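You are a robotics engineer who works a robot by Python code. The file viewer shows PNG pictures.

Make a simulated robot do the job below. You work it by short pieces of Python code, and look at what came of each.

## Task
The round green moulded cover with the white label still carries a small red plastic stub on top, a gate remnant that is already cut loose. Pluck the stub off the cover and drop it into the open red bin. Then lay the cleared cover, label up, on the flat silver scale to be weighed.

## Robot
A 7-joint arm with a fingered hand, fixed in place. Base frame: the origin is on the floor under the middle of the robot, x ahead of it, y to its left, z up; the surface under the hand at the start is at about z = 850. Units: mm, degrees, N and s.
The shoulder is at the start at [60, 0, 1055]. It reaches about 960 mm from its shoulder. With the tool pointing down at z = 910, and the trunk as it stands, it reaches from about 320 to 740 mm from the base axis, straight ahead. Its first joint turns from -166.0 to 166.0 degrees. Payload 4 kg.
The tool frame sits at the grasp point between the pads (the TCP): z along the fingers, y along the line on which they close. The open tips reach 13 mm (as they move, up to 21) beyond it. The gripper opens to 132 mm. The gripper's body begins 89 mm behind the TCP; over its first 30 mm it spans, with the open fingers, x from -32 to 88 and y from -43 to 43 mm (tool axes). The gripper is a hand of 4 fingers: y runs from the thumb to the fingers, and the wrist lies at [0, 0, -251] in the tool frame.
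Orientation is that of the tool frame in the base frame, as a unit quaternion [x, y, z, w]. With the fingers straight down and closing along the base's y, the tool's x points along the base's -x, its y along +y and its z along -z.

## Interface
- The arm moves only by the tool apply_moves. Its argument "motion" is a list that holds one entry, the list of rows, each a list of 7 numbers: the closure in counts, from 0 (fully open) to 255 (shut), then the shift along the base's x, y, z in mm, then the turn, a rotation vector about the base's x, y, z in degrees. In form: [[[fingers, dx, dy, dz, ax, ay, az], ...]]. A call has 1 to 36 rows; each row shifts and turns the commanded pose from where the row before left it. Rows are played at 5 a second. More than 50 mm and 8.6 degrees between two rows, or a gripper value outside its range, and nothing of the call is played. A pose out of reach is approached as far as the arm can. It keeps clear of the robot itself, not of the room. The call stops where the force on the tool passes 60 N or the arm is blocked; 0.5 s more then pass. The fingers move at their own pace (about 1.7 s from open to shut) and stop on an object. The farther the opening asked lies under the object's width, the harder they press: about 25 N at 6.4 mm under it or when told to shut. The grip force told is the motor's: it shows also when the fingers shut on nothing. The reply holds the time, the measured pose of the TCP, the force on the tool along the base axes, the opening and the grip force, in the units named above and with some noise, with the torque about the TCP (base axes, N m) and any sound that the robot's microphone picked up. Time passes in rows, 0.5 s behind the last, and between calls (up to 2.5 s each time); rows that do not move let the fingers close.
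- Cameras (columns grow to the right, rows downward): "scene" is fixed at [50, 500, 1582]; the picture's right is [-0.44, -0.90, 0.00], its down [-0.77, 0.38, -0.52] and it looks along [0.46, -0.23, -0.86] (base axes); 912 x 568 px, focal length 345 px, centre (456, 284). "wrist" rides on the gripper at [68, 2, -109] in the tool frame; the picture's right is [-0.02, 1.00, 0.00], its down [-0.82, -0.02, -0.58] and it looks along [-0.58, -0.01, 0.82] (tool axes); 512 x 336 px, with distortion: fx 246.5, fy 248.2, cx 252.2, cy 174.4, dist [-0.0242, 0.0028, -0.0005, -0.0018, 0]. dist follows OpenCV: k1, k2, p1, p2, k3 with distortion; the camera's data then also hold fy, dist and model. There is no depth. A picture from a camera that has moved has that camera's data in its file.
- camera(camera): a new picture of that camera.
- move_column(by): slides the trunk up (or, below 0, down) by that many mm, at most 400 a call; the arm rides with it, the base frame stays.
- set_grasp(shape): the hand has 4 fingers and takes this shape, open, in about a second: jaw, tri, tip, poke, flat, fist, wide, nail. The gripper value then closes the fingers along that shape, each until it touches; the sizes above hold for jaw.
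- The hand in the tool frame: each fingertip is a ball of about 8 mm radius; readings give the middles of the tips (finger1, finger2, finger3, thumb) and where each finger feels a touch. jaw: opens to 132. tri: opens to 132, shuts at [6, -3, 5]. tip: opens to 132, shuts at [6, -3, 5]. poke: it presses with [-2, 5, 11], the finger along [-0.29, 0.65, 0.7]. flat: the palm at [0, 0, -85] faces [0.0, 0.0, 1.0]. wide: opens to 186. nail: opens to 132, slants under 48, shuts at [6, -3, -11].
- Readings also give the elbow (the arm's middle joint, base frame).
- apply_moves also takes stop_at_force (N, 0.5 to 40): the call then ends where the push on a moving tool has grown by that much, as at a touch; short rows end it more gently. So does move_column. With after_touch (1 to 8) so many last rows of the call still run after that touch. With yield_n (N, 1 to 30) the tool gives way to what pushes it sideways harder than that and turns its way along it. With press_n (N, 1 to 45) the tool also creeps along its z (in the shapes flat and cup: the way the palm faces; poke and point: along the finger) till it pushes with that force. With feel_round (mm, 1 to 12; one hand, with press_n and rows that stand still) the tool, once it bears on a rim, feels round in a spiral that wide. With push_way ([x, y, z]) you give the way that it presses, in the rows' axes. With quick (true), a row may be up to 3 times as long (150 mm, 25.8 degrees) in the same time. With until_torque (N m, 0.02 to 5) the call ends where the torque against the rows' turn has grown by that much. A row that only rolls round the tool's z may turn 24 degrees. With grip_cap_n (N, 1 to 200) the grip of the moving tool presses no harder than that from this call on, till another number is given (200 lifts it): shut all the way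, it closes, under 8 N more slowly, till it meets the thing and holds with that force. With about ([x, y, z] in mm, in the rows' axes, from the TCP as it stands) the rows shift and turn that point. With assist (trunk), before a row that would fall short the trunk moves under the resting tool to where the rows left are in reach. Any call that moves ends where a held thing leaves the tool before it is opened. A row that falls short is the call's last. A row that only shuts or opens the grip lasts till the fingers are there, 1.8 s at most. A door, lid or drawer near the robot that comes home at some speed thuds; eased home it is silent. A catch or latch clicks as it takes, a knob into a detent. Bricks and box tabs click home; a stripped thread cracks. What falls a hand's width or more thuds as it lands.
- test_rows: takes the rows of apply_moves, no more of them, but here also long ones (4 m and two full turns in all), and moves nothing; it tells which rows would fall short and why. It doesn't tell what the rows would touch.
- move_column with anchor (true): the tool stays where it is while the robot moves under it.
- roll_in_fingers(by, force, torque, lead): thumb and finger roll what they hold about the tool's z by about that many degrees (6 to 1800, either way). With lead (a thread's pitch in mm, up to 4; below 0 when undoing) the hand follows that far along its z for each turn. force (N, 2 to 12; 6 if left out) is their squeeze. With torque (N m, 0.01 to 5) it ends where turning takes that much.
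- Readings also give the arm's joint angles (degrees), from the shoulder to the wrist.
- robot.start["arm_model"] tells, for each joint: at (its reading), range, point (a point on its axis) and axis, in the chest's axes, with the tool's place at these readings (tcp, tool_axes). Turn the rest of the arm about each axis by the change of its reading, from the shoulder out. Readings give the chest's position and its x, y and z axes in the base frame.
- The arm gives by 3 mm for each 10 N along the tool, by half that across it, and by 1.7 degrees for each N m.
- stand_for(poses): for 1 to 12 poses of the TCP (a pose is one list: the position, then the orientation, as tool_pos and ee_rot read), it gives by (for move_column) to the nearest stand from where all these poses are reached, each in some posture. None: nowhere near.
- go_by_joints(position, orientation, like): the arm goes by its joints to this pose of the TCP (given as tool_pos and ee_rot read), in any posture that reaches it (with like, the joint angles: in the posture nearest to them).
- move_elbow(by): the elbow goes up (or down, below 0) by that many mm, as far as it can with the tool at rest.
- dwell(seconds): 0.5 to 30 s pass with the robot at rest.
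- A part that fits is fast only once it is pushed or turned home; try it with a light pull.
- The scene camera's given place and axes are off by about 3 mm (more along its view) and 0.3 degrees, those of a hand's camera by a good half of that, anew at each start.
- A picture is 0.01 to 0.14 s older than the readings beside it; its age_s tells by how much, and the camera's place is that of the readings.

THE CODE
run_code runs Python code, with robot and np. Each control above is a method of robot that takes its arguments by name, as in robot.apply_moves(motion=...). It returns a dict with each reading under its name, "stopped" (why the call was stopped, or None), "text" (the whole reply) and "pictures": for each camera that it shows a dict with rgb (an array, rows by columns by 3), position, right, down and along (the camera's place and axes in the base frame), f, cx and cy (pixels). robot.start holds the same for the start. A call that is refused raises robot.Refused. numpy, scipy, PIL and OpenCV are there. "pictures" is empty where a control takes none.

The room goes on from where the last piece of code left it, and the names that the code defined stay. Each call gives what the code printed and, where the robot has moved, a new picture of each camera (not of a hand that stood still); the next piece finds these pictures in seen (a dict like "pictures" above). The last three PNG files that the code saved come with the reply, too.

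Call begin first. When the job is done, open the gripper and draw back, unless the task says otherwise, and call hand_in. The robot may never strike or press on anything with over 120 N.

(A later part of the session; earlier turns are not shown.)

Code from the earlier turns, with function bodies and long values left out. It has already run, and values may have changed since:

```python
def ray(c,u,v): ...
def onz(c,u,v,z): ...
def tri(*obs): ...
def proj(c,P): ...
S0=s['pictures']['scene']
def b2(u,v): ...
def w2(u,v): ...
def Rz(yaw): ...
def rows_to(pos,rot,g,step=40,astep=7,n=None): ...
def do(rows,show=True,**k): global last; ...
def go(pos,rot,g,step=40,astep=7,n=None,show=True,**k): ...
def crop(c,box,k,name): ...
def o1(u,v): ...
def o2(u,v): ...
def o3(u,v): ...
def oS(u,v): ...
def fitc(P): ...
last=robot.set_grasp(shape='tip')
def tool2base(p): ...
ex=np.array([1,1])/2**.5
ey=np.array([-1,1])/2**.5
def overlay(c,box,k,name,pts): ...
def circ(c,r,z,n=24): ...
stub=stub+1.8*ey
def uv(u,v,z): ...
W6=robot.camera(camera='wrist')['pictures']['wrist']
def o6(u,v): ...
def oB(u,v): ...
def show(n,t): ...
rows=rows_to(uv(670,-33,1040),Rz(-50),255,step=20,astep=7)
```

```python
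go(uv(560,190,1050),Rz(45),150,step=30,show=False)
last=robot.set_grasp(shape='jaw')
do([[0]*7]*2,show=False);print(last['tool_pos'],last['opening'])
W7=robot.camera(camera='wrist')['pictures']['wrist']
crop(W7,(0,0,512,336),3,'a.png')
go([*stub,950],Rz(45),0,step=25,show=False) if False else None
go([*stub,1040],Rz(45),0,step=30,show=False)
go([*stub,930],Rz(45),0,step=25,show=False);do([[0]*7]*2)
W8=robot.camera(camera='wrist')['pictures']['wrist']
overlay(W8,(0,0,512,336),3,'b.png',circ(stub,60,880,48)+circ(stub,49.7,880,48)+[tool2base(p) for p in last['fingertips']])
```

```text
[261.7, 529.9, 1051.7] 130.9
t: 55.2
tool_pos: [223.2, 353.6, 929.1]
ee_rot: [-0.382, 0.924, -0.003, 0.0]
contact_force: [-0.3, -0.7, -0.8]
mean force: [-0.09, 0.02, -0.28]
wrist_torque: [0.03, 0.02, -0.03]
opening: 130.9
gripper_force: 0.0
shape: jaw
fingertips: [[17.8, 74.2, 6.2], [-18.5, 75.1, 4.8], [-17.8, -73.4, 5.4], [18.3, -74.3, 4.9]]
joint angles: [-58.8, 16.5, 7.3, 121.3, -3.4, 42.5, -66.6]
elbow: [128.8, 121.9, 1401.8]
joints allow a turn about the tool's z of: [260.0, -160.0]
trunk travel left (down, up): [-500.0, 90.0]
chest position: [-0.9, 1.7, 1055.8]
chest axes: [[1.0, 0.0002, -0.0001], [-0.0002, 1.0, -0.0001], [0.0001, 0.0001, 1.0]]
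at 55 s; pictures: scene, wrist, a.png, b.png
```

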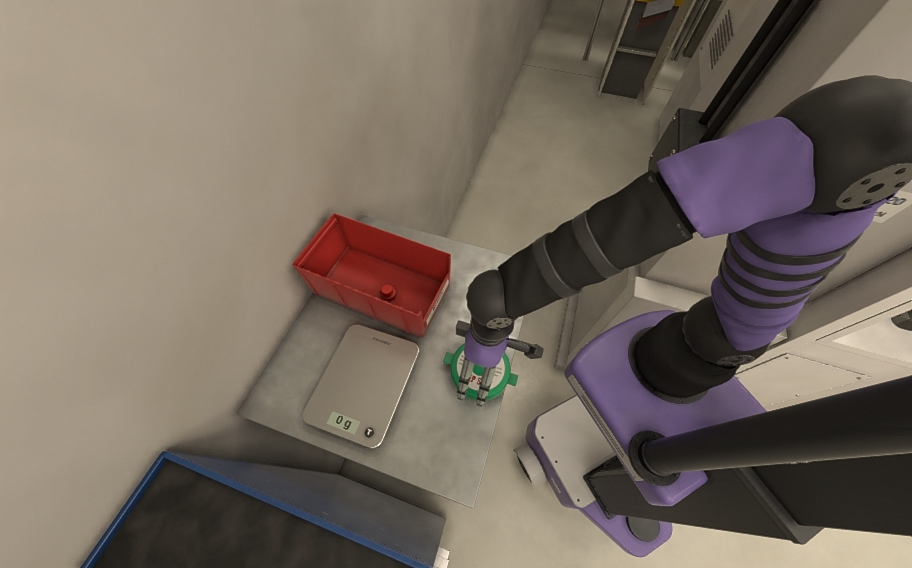

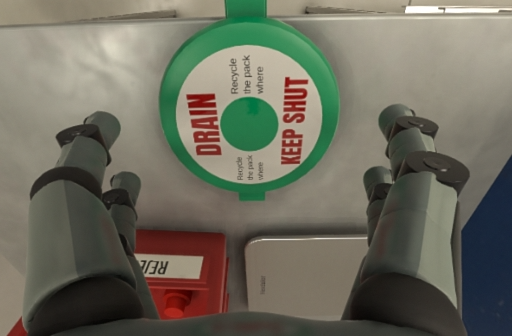

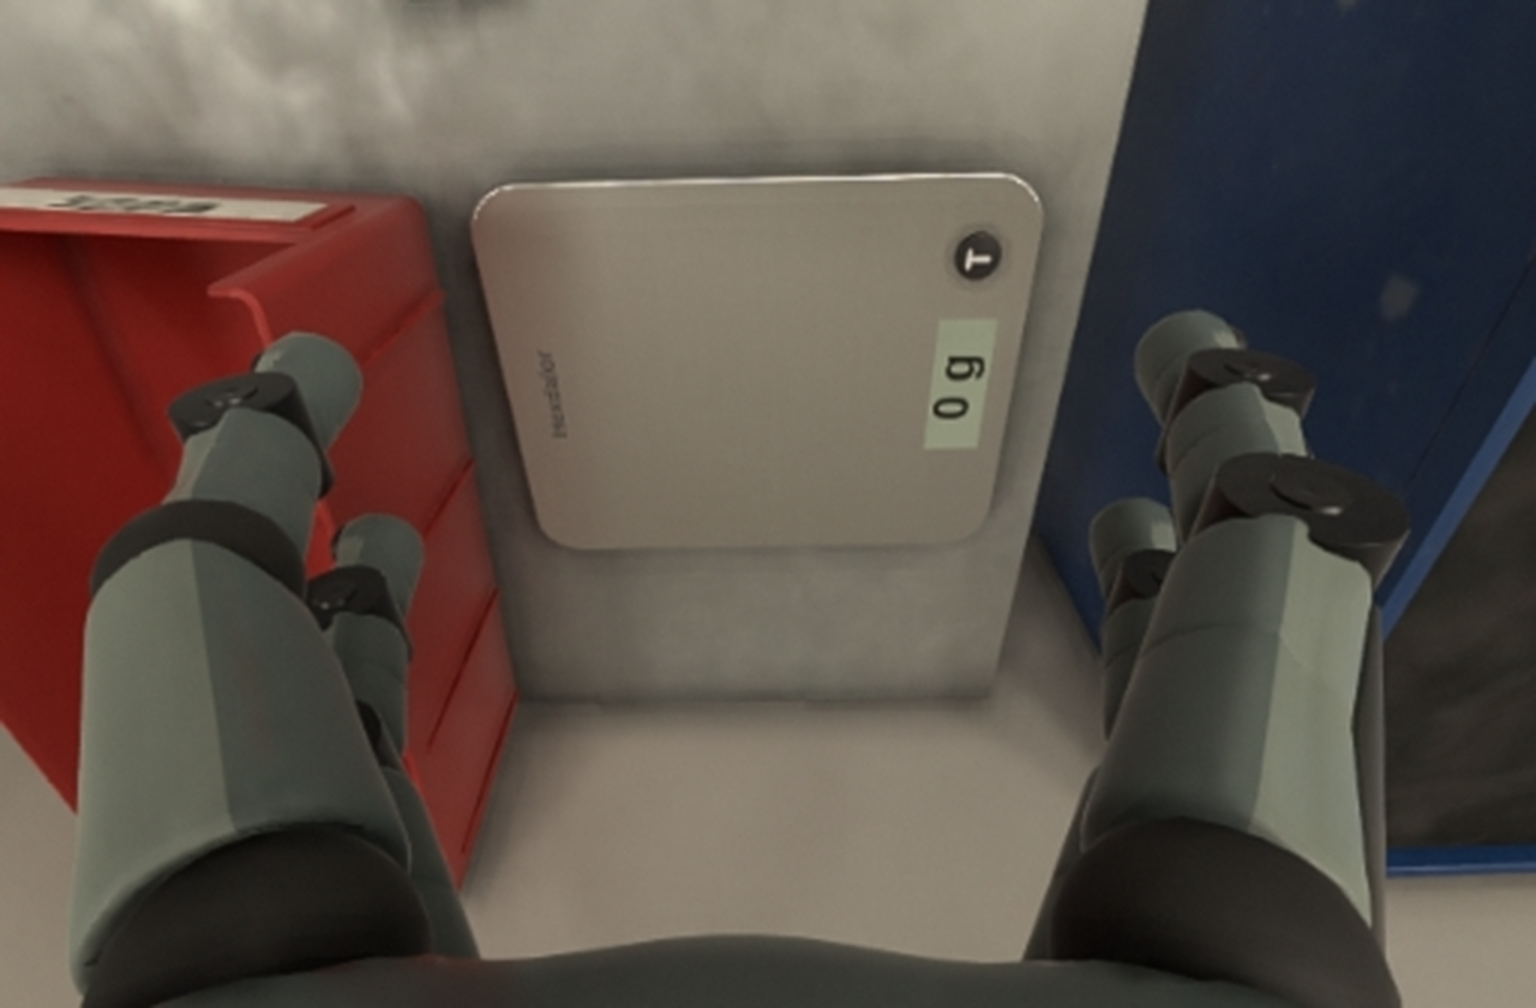

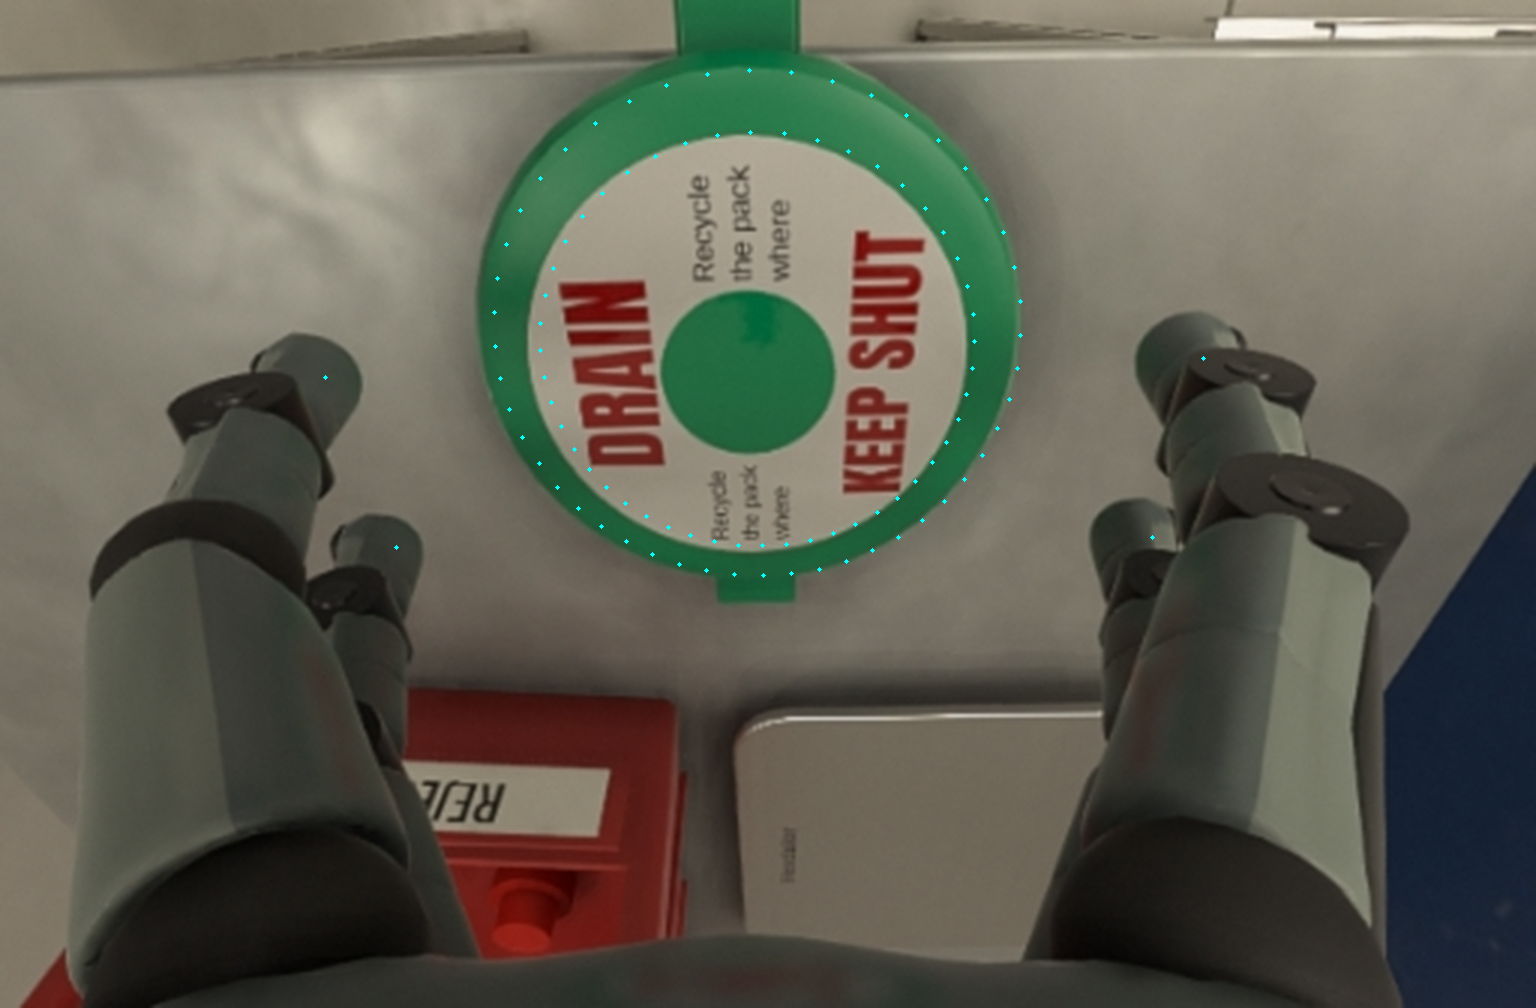

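```python
def o7(u,v): return (W7,u/3-.5,v/3-.5)
show('T',tri(o7(978,257),oB(447,726)))
show('disp',tri(o7(960,386),o1(930,905),oB(371,698)))
show('corner',tri(o7(486,197),o1(505,765),o2(502,847),o3(497,842)))
for n,p in dict(nearedge=(760,178),faredge=(760,547),left=(505,370),right=(1018,370),T=(978,257),dispL=(932,385)).items():
    X=onz(*o7(*p),863);print(n,round(X[:2]@ex),round(X[:2]@ey))
print('cover',stub@ex,stub@ey)
go([*stub,895],Rz(45),0,step=10,stop_at_force=3,show=False);do([[0]*7]*2)
W9=robot.camera(camera='wrist')['pictures']['wrist']
overlay(W9,(0,0,512,336),3,'b.png',circ(stub-1.8*ey,60,880,48)+circ(stub-1.8*ey,49.7,880,48)+[tool2base(p) for p in last['fingertips']])
```

```text
T u,v,z 580.5 277.8 856.0 [2.6, 2.6]
disp u,v,z 635.3 277.2 860.3 [3.1, 2.0, 1.8]
corner u,v,z 550.7 84.8 862.4 [1.7, 0.2, 0.5, 1.6]
nearedge 546 190
faredge 716 187
left 619 79
right 624 300
T 576 276
dispL 630 263
cover 409.9098010538416 90.11763697019975
t: 57.5
tool_pos: [227.6, 352.5, 896.1]
ee_rot: [-0.382, 0.924, -0.003, 0.0]
contact_force: [-0.2, 0.3, 0.8]
mean force: [-0.13, -0.32, -0.43]
wrist_torque: [0.02, 0.01, -0.03]
opening: 130.9
gripper_force: 0.1
shape: jaw
fingertips: [[17.8, 74.2, 6.2], [-18.5, 75.1, 4.8], [-17.8, -73.4, 5.4], [18.3, -74.3, 4.9]]
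joint angles: [-58.6, 20.4, 7.1, 122.8, -4.5, 37.2, -66.1]
elbow: [142.1, 139.2, 1391.0]
joints allow a turn about the tool's z of: [280.0, -160.0]
trunk travel left (down, up): [-500.0, 90.0]
chest position: [-0.9, 1.6, 1055.8]
chest axes: [[1.0, 0.0002, -0.0001], [-0.0002, 1.0, -0.0001], [0.0001, 0.0001, 1.0]]
at 58 s; pictures: scene, wrist, b.png
```

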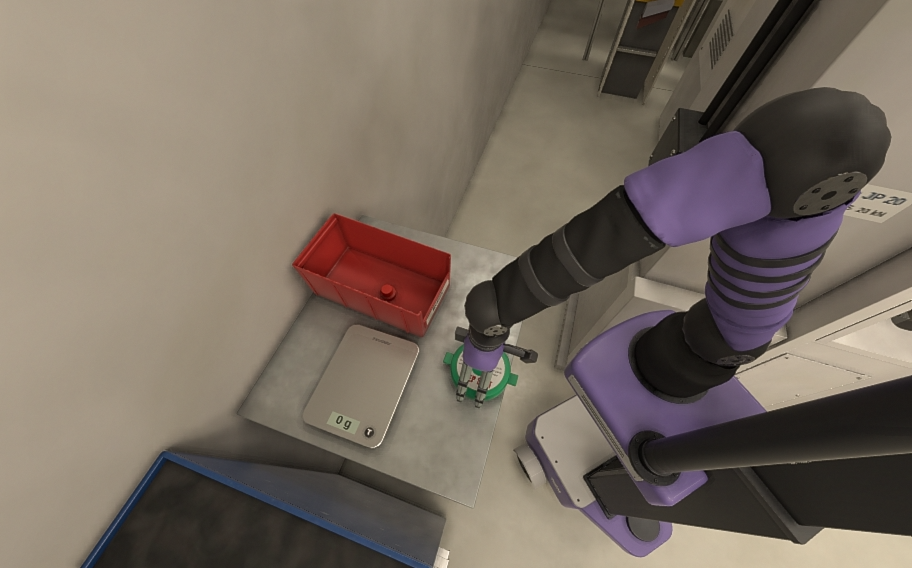

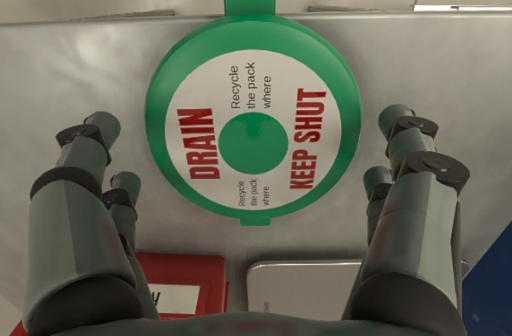

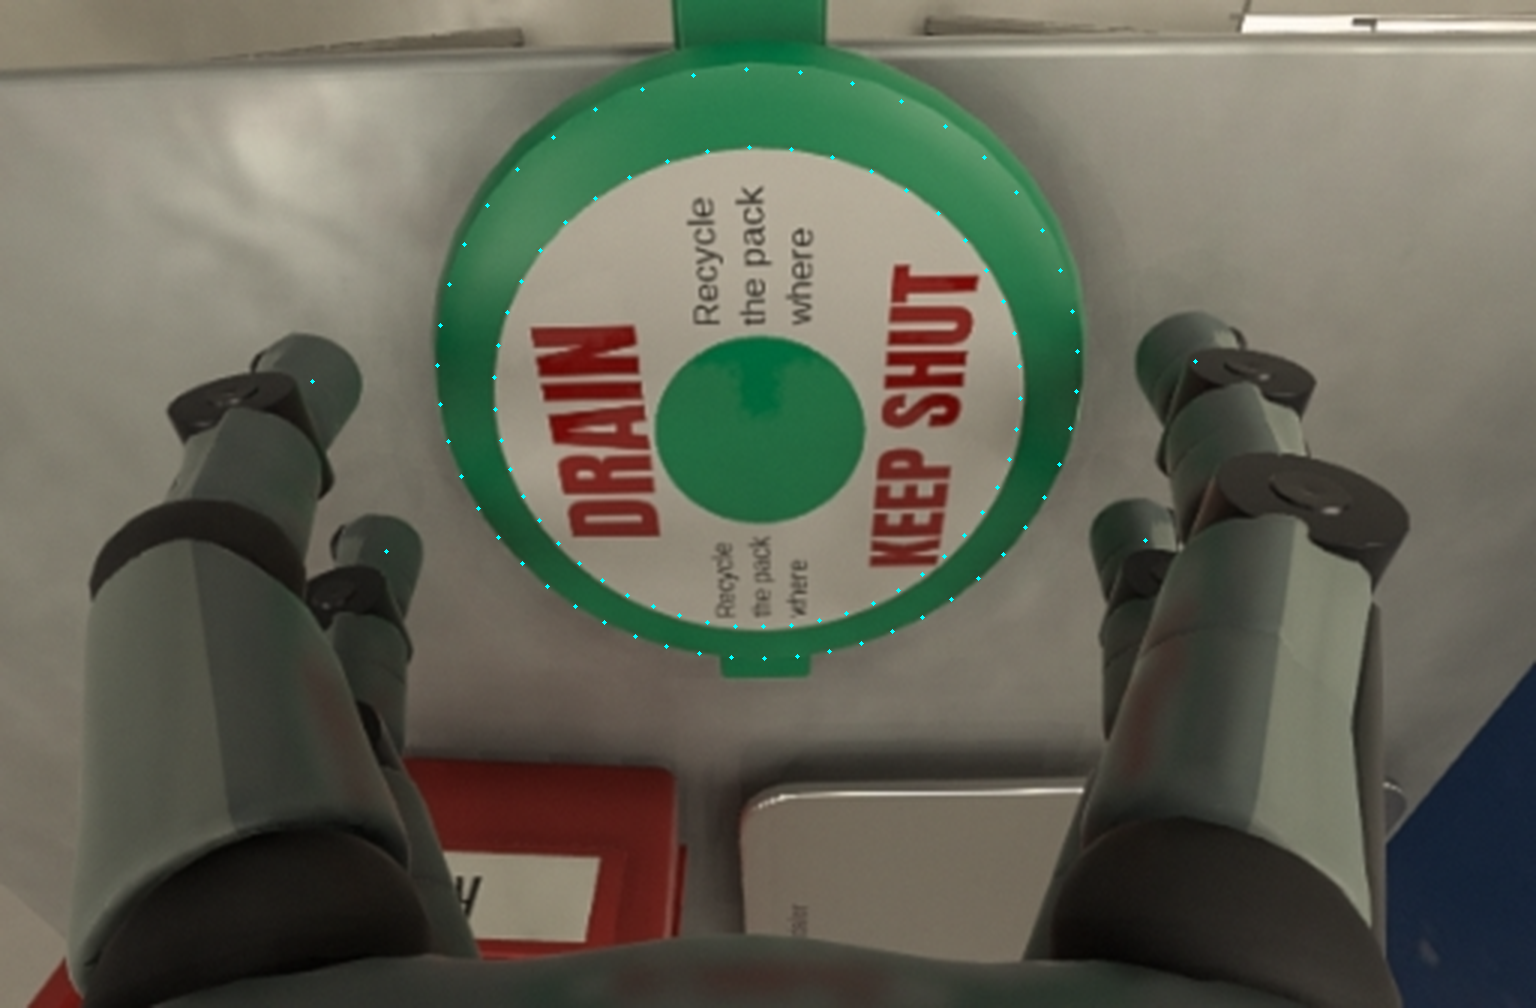

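```python
p=np.array(last['tool_pos']);t=p[:2]+1.3*ey
go([*t,876],None,0,step=6,stop_at_force=3,show=False);print(last['stopped'],last['tool_pos'],last['contact_force'],last.get('touch'))
if not last['stopped']:
    do([[g,0,0,0,0,0,0] for g in (10,20,30,40,55,70,70,70)],grip_cap_n=15)
crop(robot.camera(camera='wrist')['pictures']['wrist'],(0,0,512,336),3,'a.png')
```

```text
None [227.8, 354.7, 876.4] [0.0, -0.2, -0.1] None
t: 60.8
tool_pos: [227.9, 354.6, 876.6]
ee_rot: [-0.382, 0.924, -0.003, 0.0]
contact_force: [1.4, 0.2, 0.9]
mean force: [0.32, 0.27, 0.32]
wrist_torque: [-0.05, 0.02, 0.06]
opening: 124.9
gripper_force: 14.9
shape: jaw
fingertips: [[17.8, 65.6, 7.7], [-18.4, 64.1, 7.9], [-17.8, -64.4, 7.4], [19.5, -66.9, 7.2]]
touch: [[17.5, 59.6, 2.1], [-16.3, 59.1, 1.7], [-15.4, -58.8, 0.4], [19.1, -60.7, -0.1]]
joint angles: [-59.0, 23.0, 6.9, 123.3, -5.3, 34.2, -65.3]
elbow: [148.4, 154.0, 1381.5]
joints allow a turn about the tool's z of: [260.0, -160.0]
trunk travel left (down, up): [-500.0, 90.0]
chest position: [-0.8, 1.6, 1055.9]
chest axes: [[1.0, 0.0002, -0.0001], [-0.0002, 1.0, -0.0001], [0.0001, 0.0001, 1.0]]
at 61 s; pictures: scene, wrist, a.png
```

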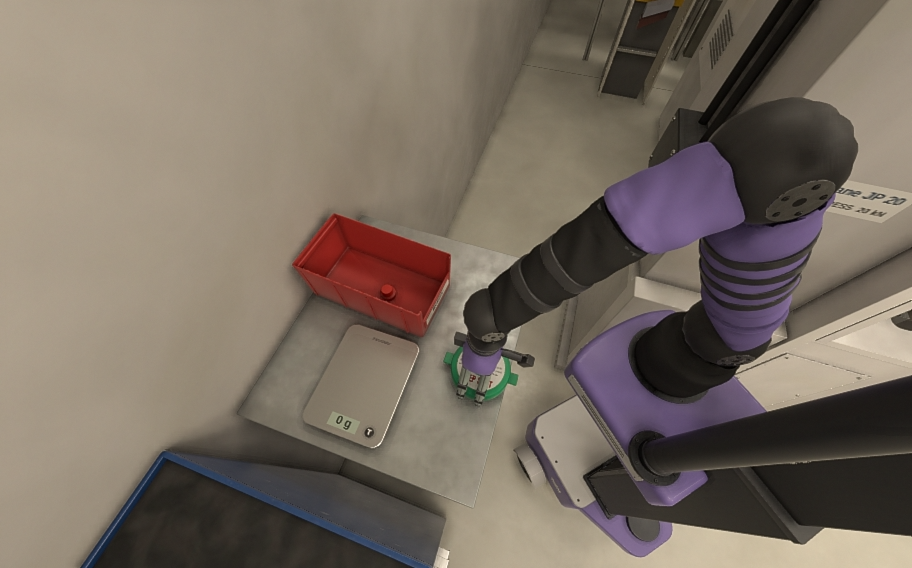

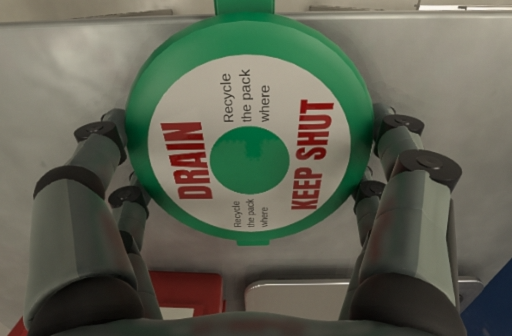

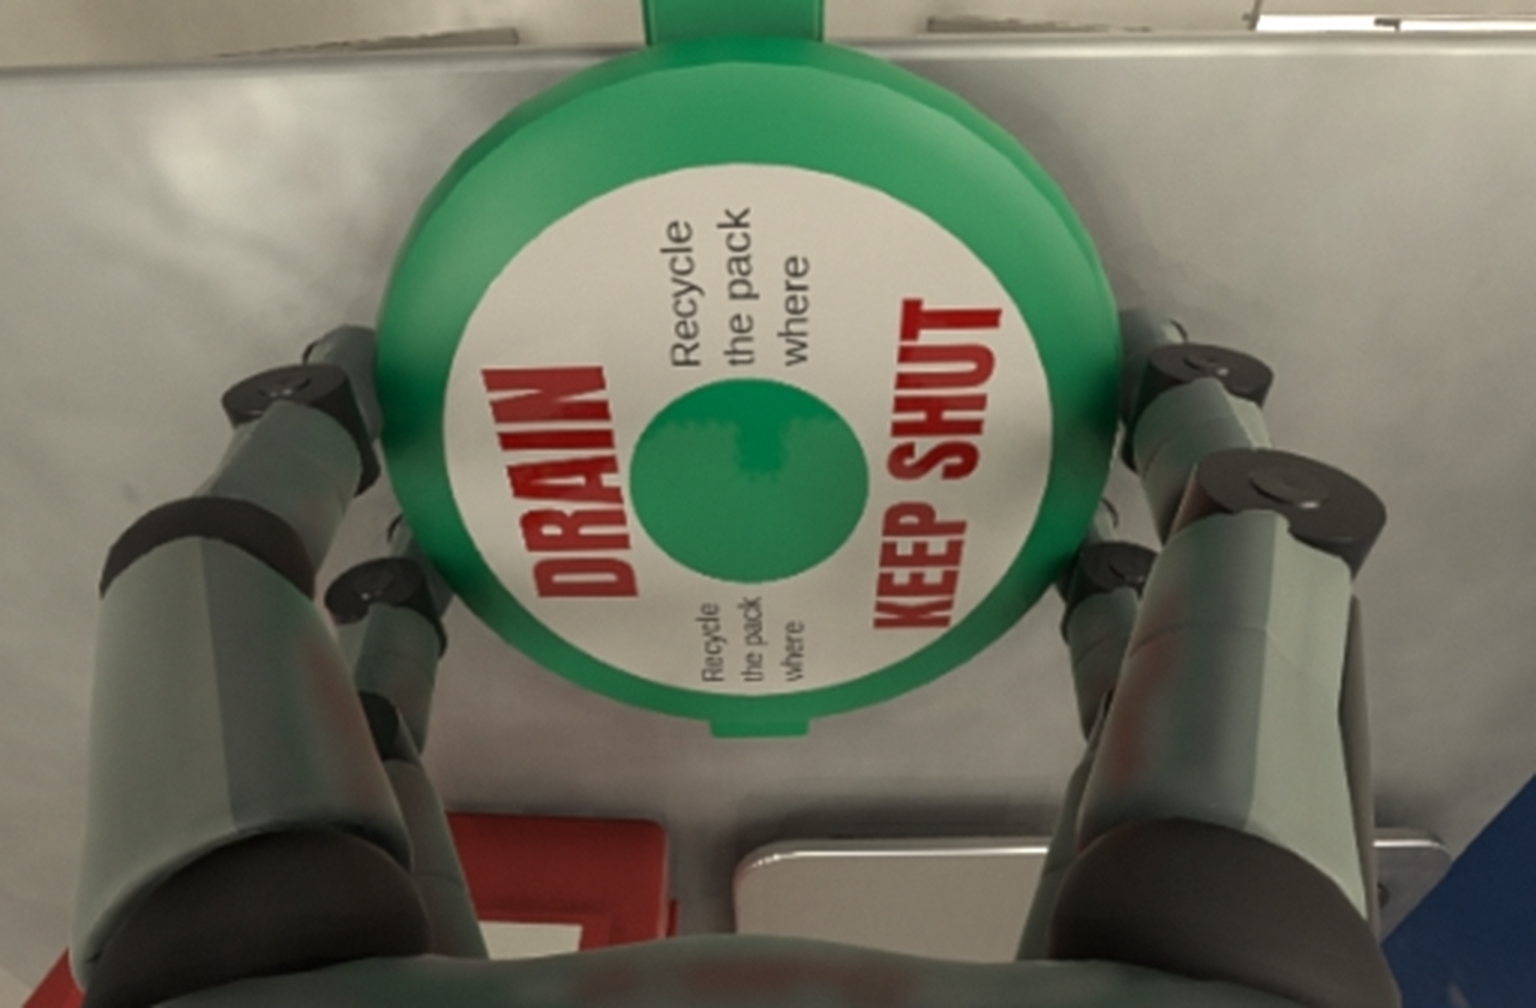

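```python
zg=last['tool_pos'][2]
do([[70,0,0,3,0,0,0]]*3+[[70,0,0,8,0,0,0]]*5+[[70,0,0,0,0,0,0]]*3)
crop(robot.camera(camera='wrist')['pictures']['wrist'],(0,0,512,336),3,'a.png')
```

```text
t: 63.1
tool_pos: [227.1, 353.8, 925.9]
ee_rot: [-0.382, 0.924, -0.003, 0.0]
contact_force: [0.3, -0.2, -0.6]
mean force: [-0.12, 0.13, -0.86]
wrist_torque: [0.0, 0.01, 0.0]
opening: 124.8
gripper_force: 15.0
shape: jaw
fingertips: [[17.8, 65.6, 7.7], [-18.3, 63.1, 8.3], [-17.8, -64.4, 7.4], [18.8, -66.1, 6.8]]
touch: [[18.0, 60.8, 2.2], [-15.2, 59.7, 3.0], [-15.8, -59.3, 0.2], [18.2, -60.1, -1.1]]
joint angles: [-57.7, 17.0, 8.3, 121.2, -4.0, 42.2, -66.4]
elbow: [130.6, 126.1, 1397.8]
joints allow a turn about the tool's z of: [260.0, -160.0]
trunk travel left (down, up): [-500.0, 90.0]
chest position: [-0.8, 1.7, 1055.8]
chest axes: [[1.0, 0.0002, -0.0002], [-0.0002, 1.0, -0.0002], [0.0002, 0.0002, 1.0]]
at 63 s; pictures: scene, wrist, a.png
```

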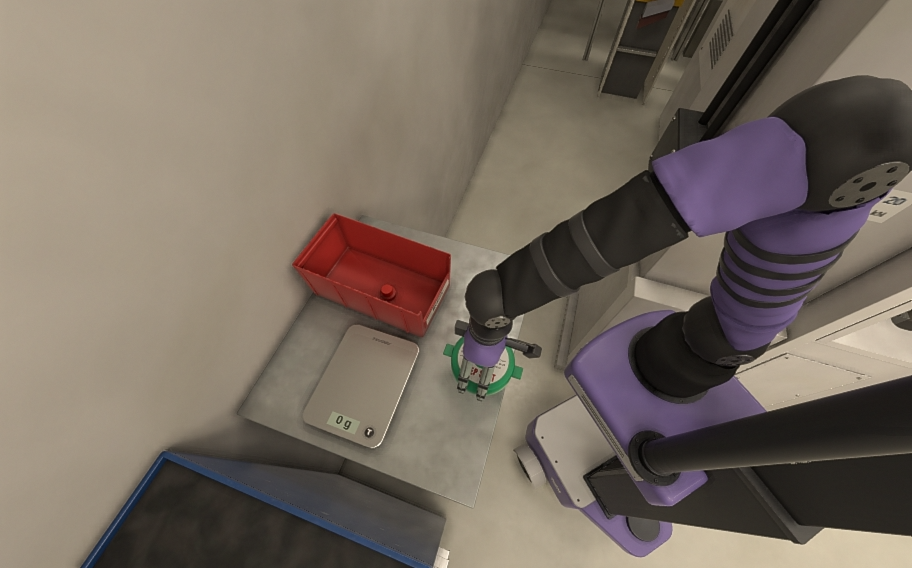

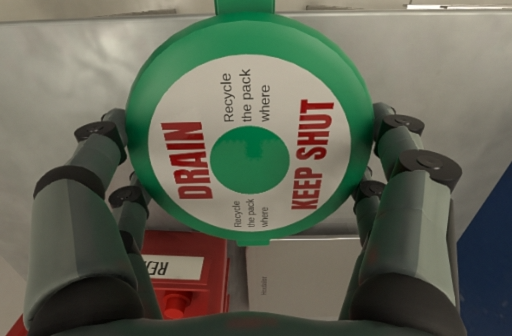

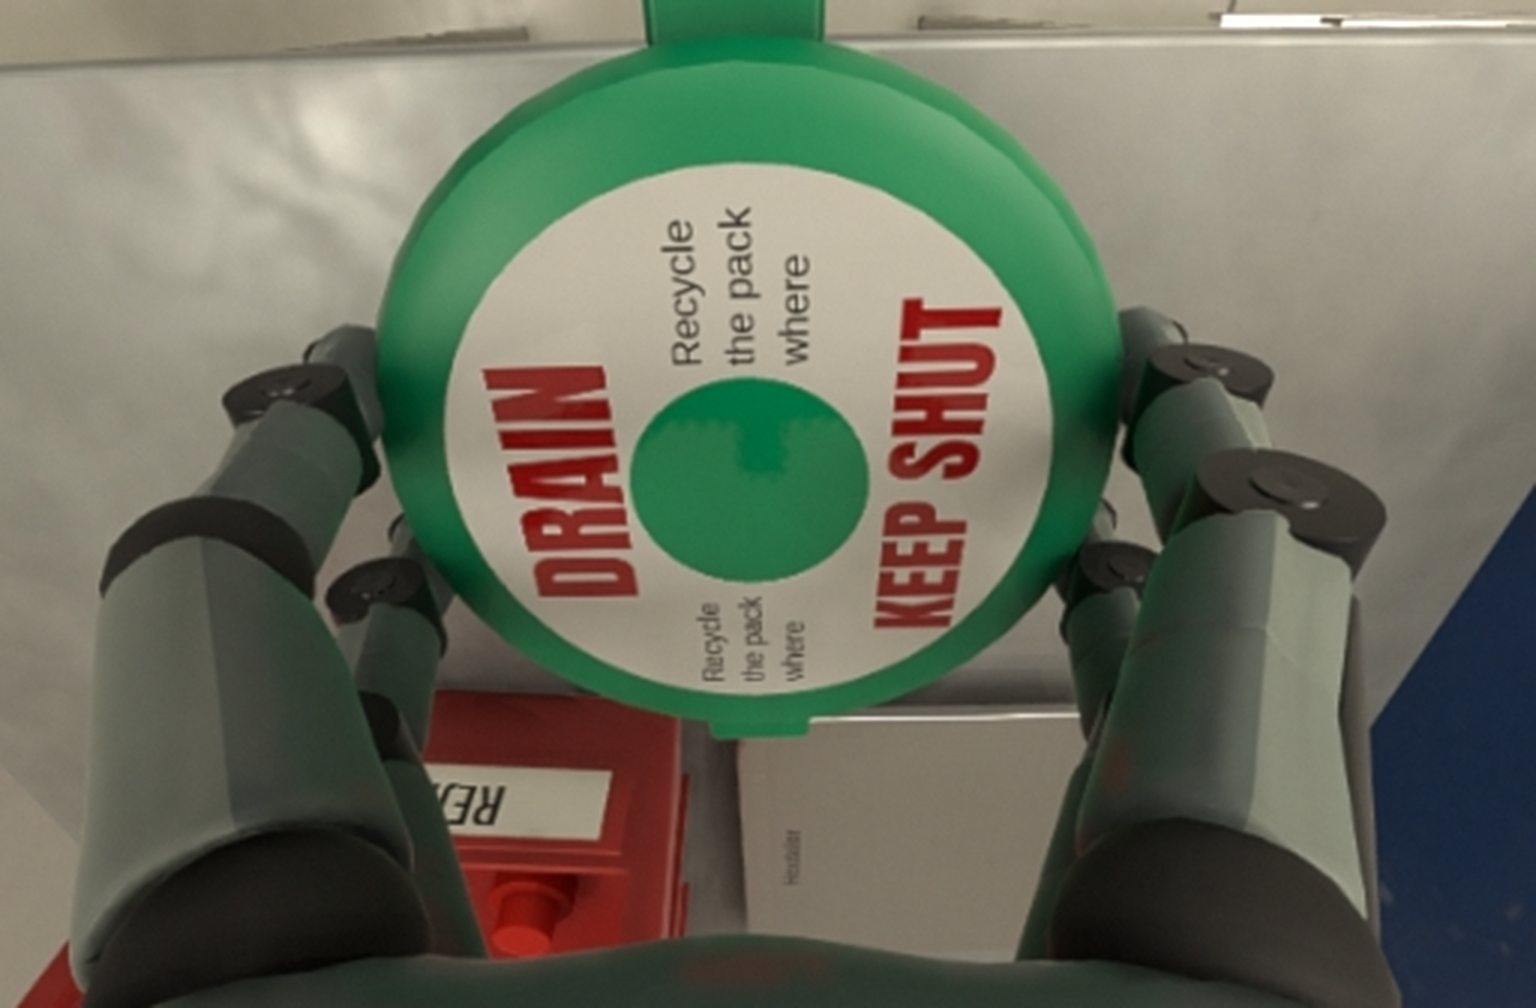

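```python
go(uv(420,188,930),None,70,step=18,show=False)
go(uv(632,188,925),None,70,step=20,show=False);do([[70,0,0,0,0,0,0]]*2)
p=np.array(last['tool_pos']);print(p[:2]@ex,p[:2]@ey)
crop(robot.camera(camera='scene')['pictures']['scene'],(270,260,470,460),5,'a.png')
```

```text
t: 67.8
tool_pos: [313.9, 579.9, 922.9]
ee_rot: [-0.383, 0.924, 0.003, -0.001]
contact_force: [-0.7, 1.0, -2.2]
mean force: [0.47, -0.28, -1.26]
wrist_torque: [-0.02, -0.01, 0.0]
opening: 124.1
gripper_force: 15.3
shape: jaw
fingertips: [[17.8, 65.6, 7.7], [-18.3, 63.1, 8.3], [-17.8, -64.4, 7.4], [17.7, -66.3, 6.6]]
touch: [[18.4, 59.8, 1.6], [-16.3, 59.3, 3.6], [-15.6, -58.8, 0.6], [17.9, -59.2, -2.2]]
joint angles: [-62.1, 51.0, 8.5, 60.4, -6.9, 68.8, -65.0]
elbow: [199.5, 278.7, 1258.3]
joints allow a turn about the tool's z of: [260.0, -120.0]
trunk travel left (down, up): [-500.0, 90.0]
chest position: [-0.7, -0.1, 1055.5]
chest axes: [[1.0, 0.0002, -0.0002], [-0.0002, 1.0, -0.0002], [0.0002, 0.0002, 1.0]]
632.0120410245361 188.09040379562163
at 68 s; pictures: scene, wrist, a.png
```

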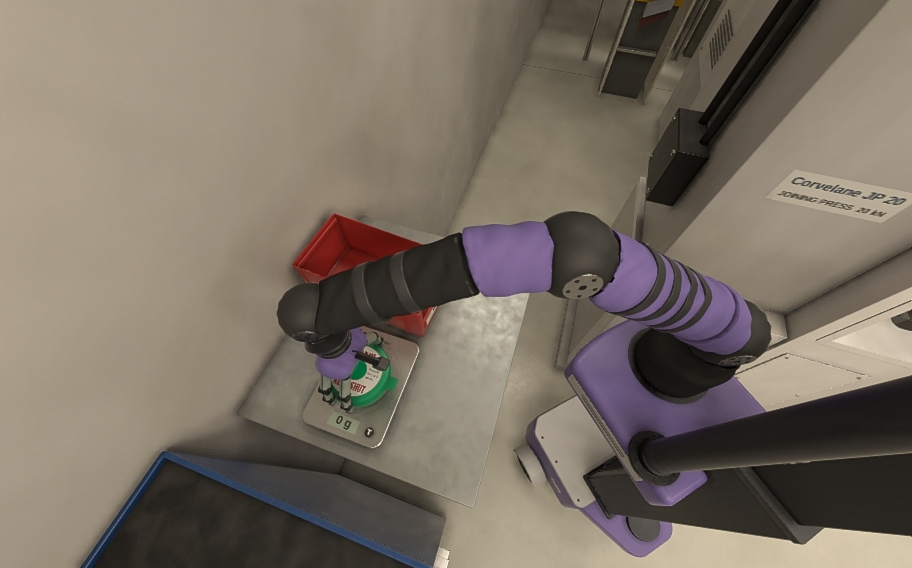

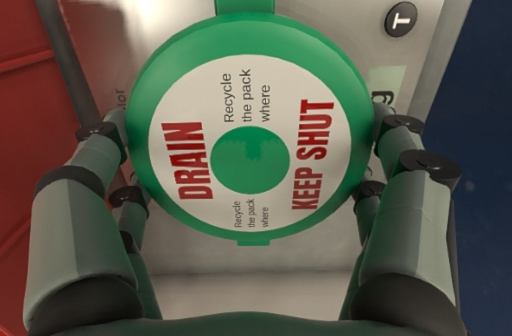

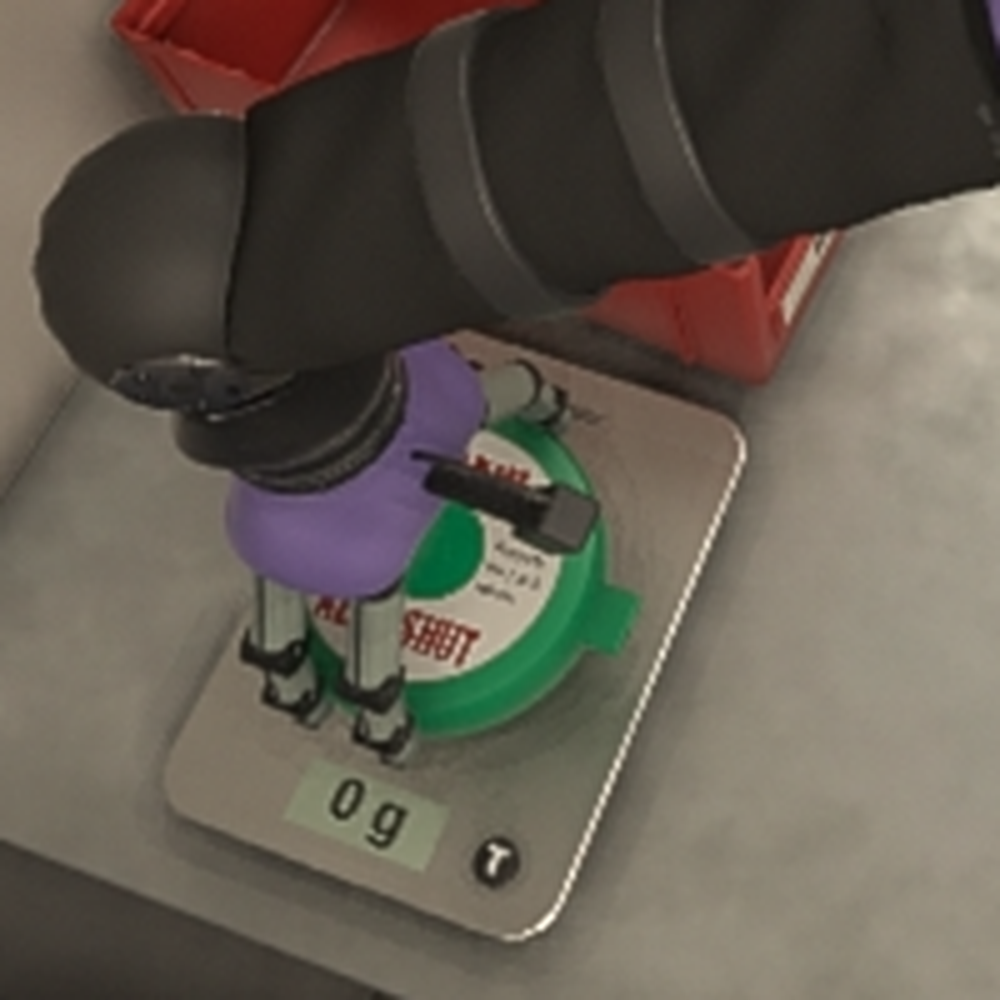

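```python
go(uv(632,186,903),None,70,step=6,stop_at_force=3,show=False);print(last['stopped'],last['tool_pos'],last['contact_force'])
if not last['stopped']:
    do([[70,0,0,-1,0,0,0]]*22,stop_at_force=2.5)
crop(robot.camera(camera='scene')['pictures']['scene'],(270,260,470,460),5,'a.png')
```

```text
None [316.8, 579.4, 904.0] [0.2, 0.9, -0.9]
t: 72.2
tool_pos: [316.7, 578.5, 895.1]
ee_rot: [-0.383, 0.924, 0.002, -0.001]
contact_force: [0.3, 0.5, -1.4]
wrist_torque: [-0.05, -0.04, -0.02]
opening: 124.1
gripper_force: 14.6
shape: jaw
fingertips: [[17.8, 65.6, 7.7], [-18.3, 63.1, 8.3], [-17.8, -64.4, 7.4], [17.7, -66.3, 6.6]]
touch: [[17.9, 59.8, 2.0], [-16.2, 59.1, 2.2], [-16.3, -58.4, -0.5], [17.9, -59.2, -1.8]]
joint angles: [-61.8, 52.8, 8.5, 61.9, -7.3, 65.5, -65.0]
elbow: [205.6, 281.9, 1249.4]
joints allow a turn about the tool's z of: [260.0, -120.0]
trunk travel left (down, up): [-500.0, 90.0]
chest position: [-0.7, -0.2, 1055.5]
chest axes: [[1.0, 0.0002, -0.0002], [-0.0002, 1.0, -0.0002], [0.0002, 0.0002, 1.0]]
stopped in row 13: the force on the tool changed by as much as was asked; the commanded pose now lies on the row's line, as far along as the tool got
at 72 s; pictures: scene, wrist, a.png
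```

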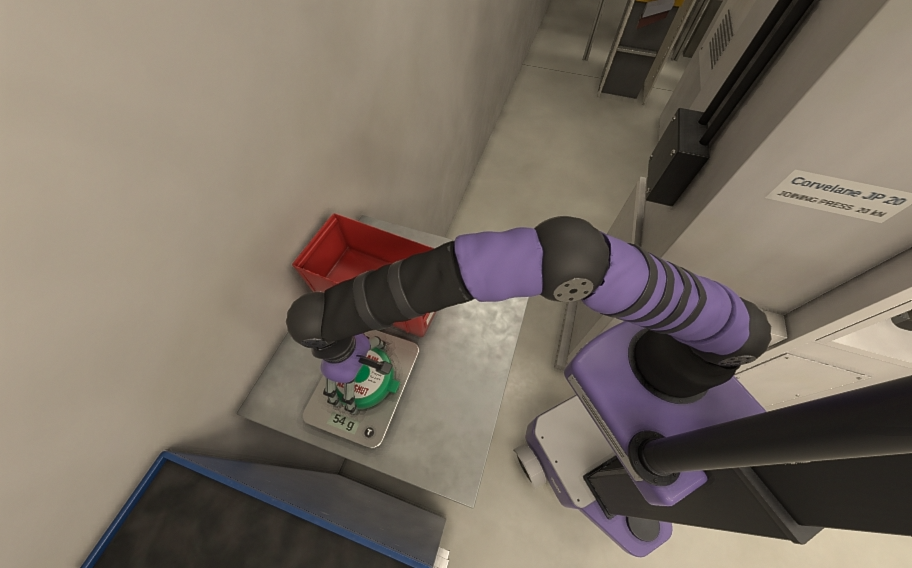

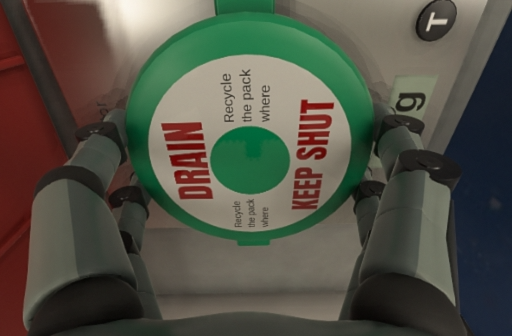

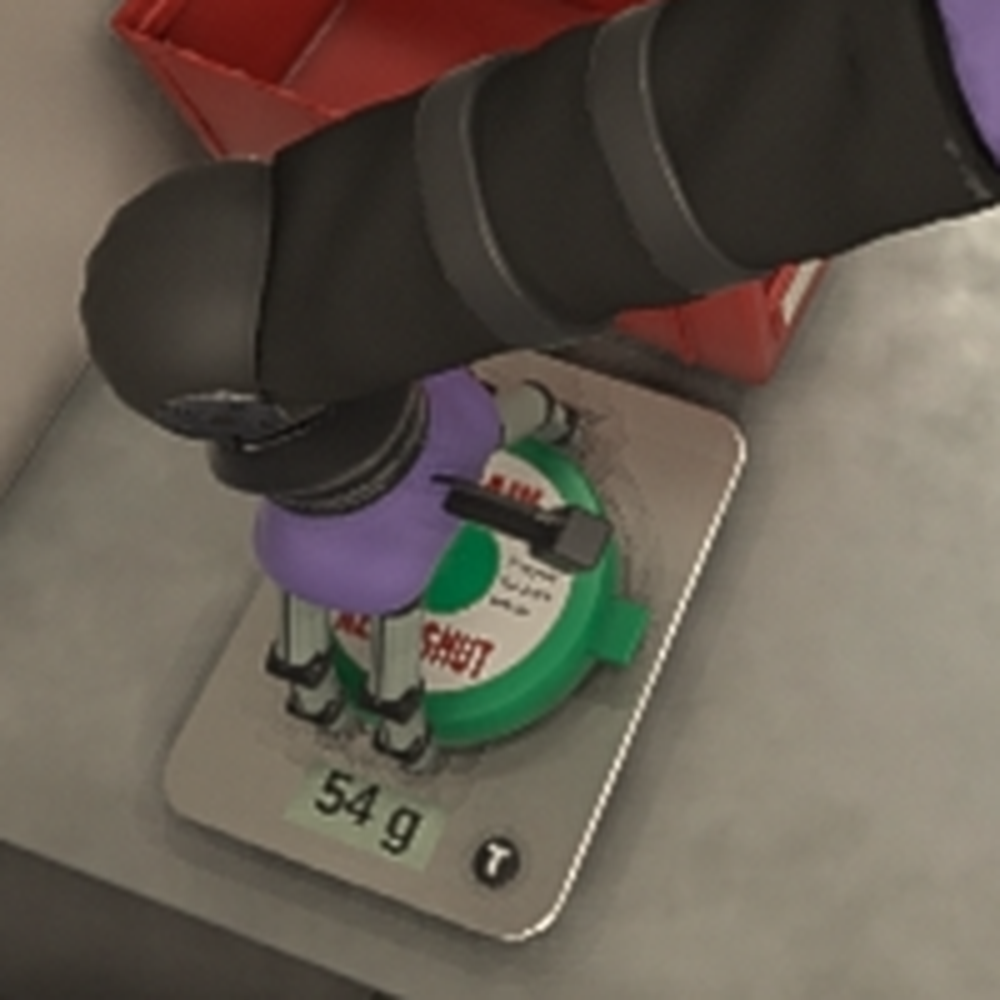

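```python
do([[70,0,0,-0.8,0,0,0],[70,0,0,0,0,0,0],[70,0,0,0,0,0,0]],show=False);print(last['tool_pos'],last['contact_force'],last.get('mean force'))
do([[g,0,0,0,0,0,0] for g in (40,20,10,0,0,0,0)])
if not last.get('touch') or all(t is None for t in last['touch']):
    do([[0,0,0,5,0,0,0]]*6+[[0,0,0,25,0,0,0]]*5,show=False);print(last['tool_pos'],last['stopped'])
```

```text
[316.8, 578.6, 894.9] [-0.5, 0.0, 0.0] [-0.28, -0.35, 0.33]
t: 75.2
tool_pos: [317.7, 577.6, 894.4]
ee_rot: [-0.383, 0.924, 0.001, 0.0]
contact_force: [-1.2, 0.6, 0.4]
mean force: [-0.32, 0.3, 0.55]
wrist_torque: [-0.02, -0.07, 0.0]
opening: 131.0
gripper_force: 0.2
shape: jaw
fingertips: [[18.3, 66.8, 8.2], [-17.8, 64.5, 9.5], [-18.5, -66.9, 7.4], [18.7, -71.1, 6.9]]
touch: [[17.9, 58.5, -0.1], [-15.7, 58.2, -1.7], [-16.0, -59.6, -6.8], [18.2, -60.4, -6.9]]
joint angles: [-61.9, 52.9, 8.5, 62.0, -7.4, 65.5, -64.9]
elbow: [202.6, 283.1, 1248.8]
joints allow a turn about the tool's z of: [260.0, -120.0]
trunk travel left (down, up): [-500.0, 90.0]
chest position: [-0.8, -0.2, 1055.5]
chest axes: [[1.0, 0.0002, -0.0001], [-0.0002, 1.0, -0.0002], [0.0001, 0.0002, 1.0]]
at 75 s; pictures: scene, wrist
```

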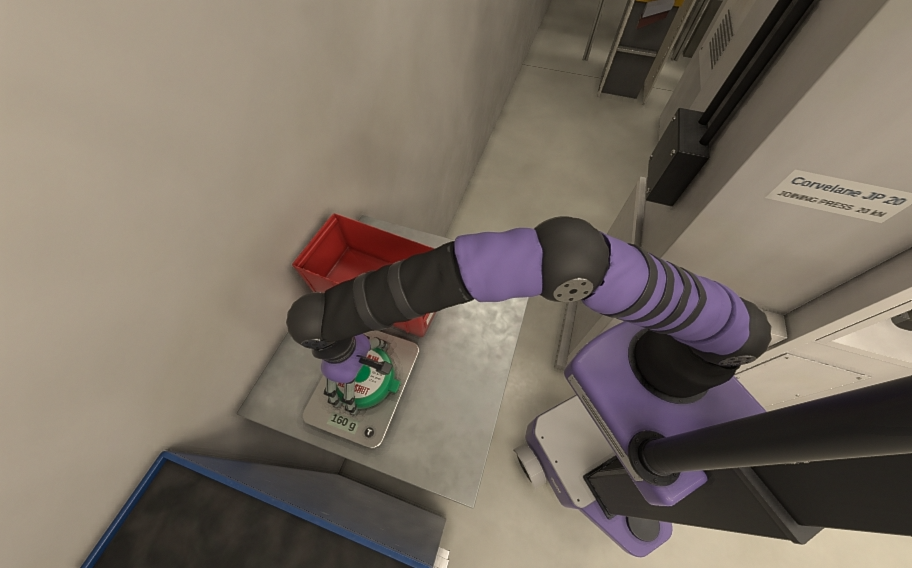

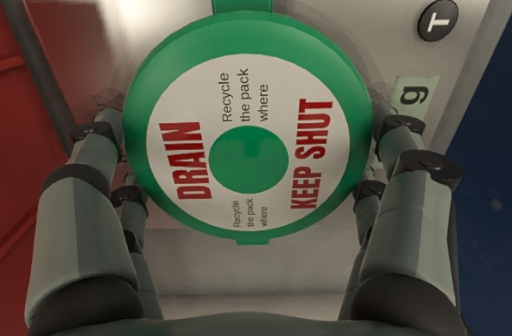

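```python
last=robot.dwell(seconds=1.5);print(last['text'])
crop(robot.camera(camera='wrist')['pictures']['wrist'],(0,0,512,336),3,'a.png')
crop(robot.camera(camera='scene')['pictures']['scene'],(270,260,470,460),5,'b.png')
```

```text
t: 76.7
tool_pos: [317.7, 577.6, 894.6]
ee_rot: [-0.383, 0.924, 0.002, 0.0]
contact_force: [-0.4, -0.7, 0.5]
mean force: [0.44, -0.22, 0.2]
wrist_torque: [0.05, 0.03, 0.01]
opening: 130.9
gripper_force: 0.1
shape: jaw
fingertips: [[18.3, 66.8, 8.2], [-17.8, 64.5, 9.5], [-17.6, -66.5, 8.5], [18.4, -69.9, 7.0]]
touch: [[17.7, 58.6, -4.7], [-15.4, 57.9, -6.0], [-16.1, -60.1, -1.7], [17.8, -60.7, -6.7]]
joint angles: [-61.8, 52.9, 8.5, 61.9, -7.3, 65.5, -65.0]
elbow: [202.6, 283.1, 1248.8]
trunk travel left (down, up): [-500.0, 90.0]
chest position: [-0.7, -0.3, 1055.5]
chest axes: [[1.0, 0.0002, -0.0002], [-0.0002, 1.0, -0.0001], [0.0002, 0.0001, 1.0]]
at 77 s; pictures: scene, wrist, a.png, b.png
```

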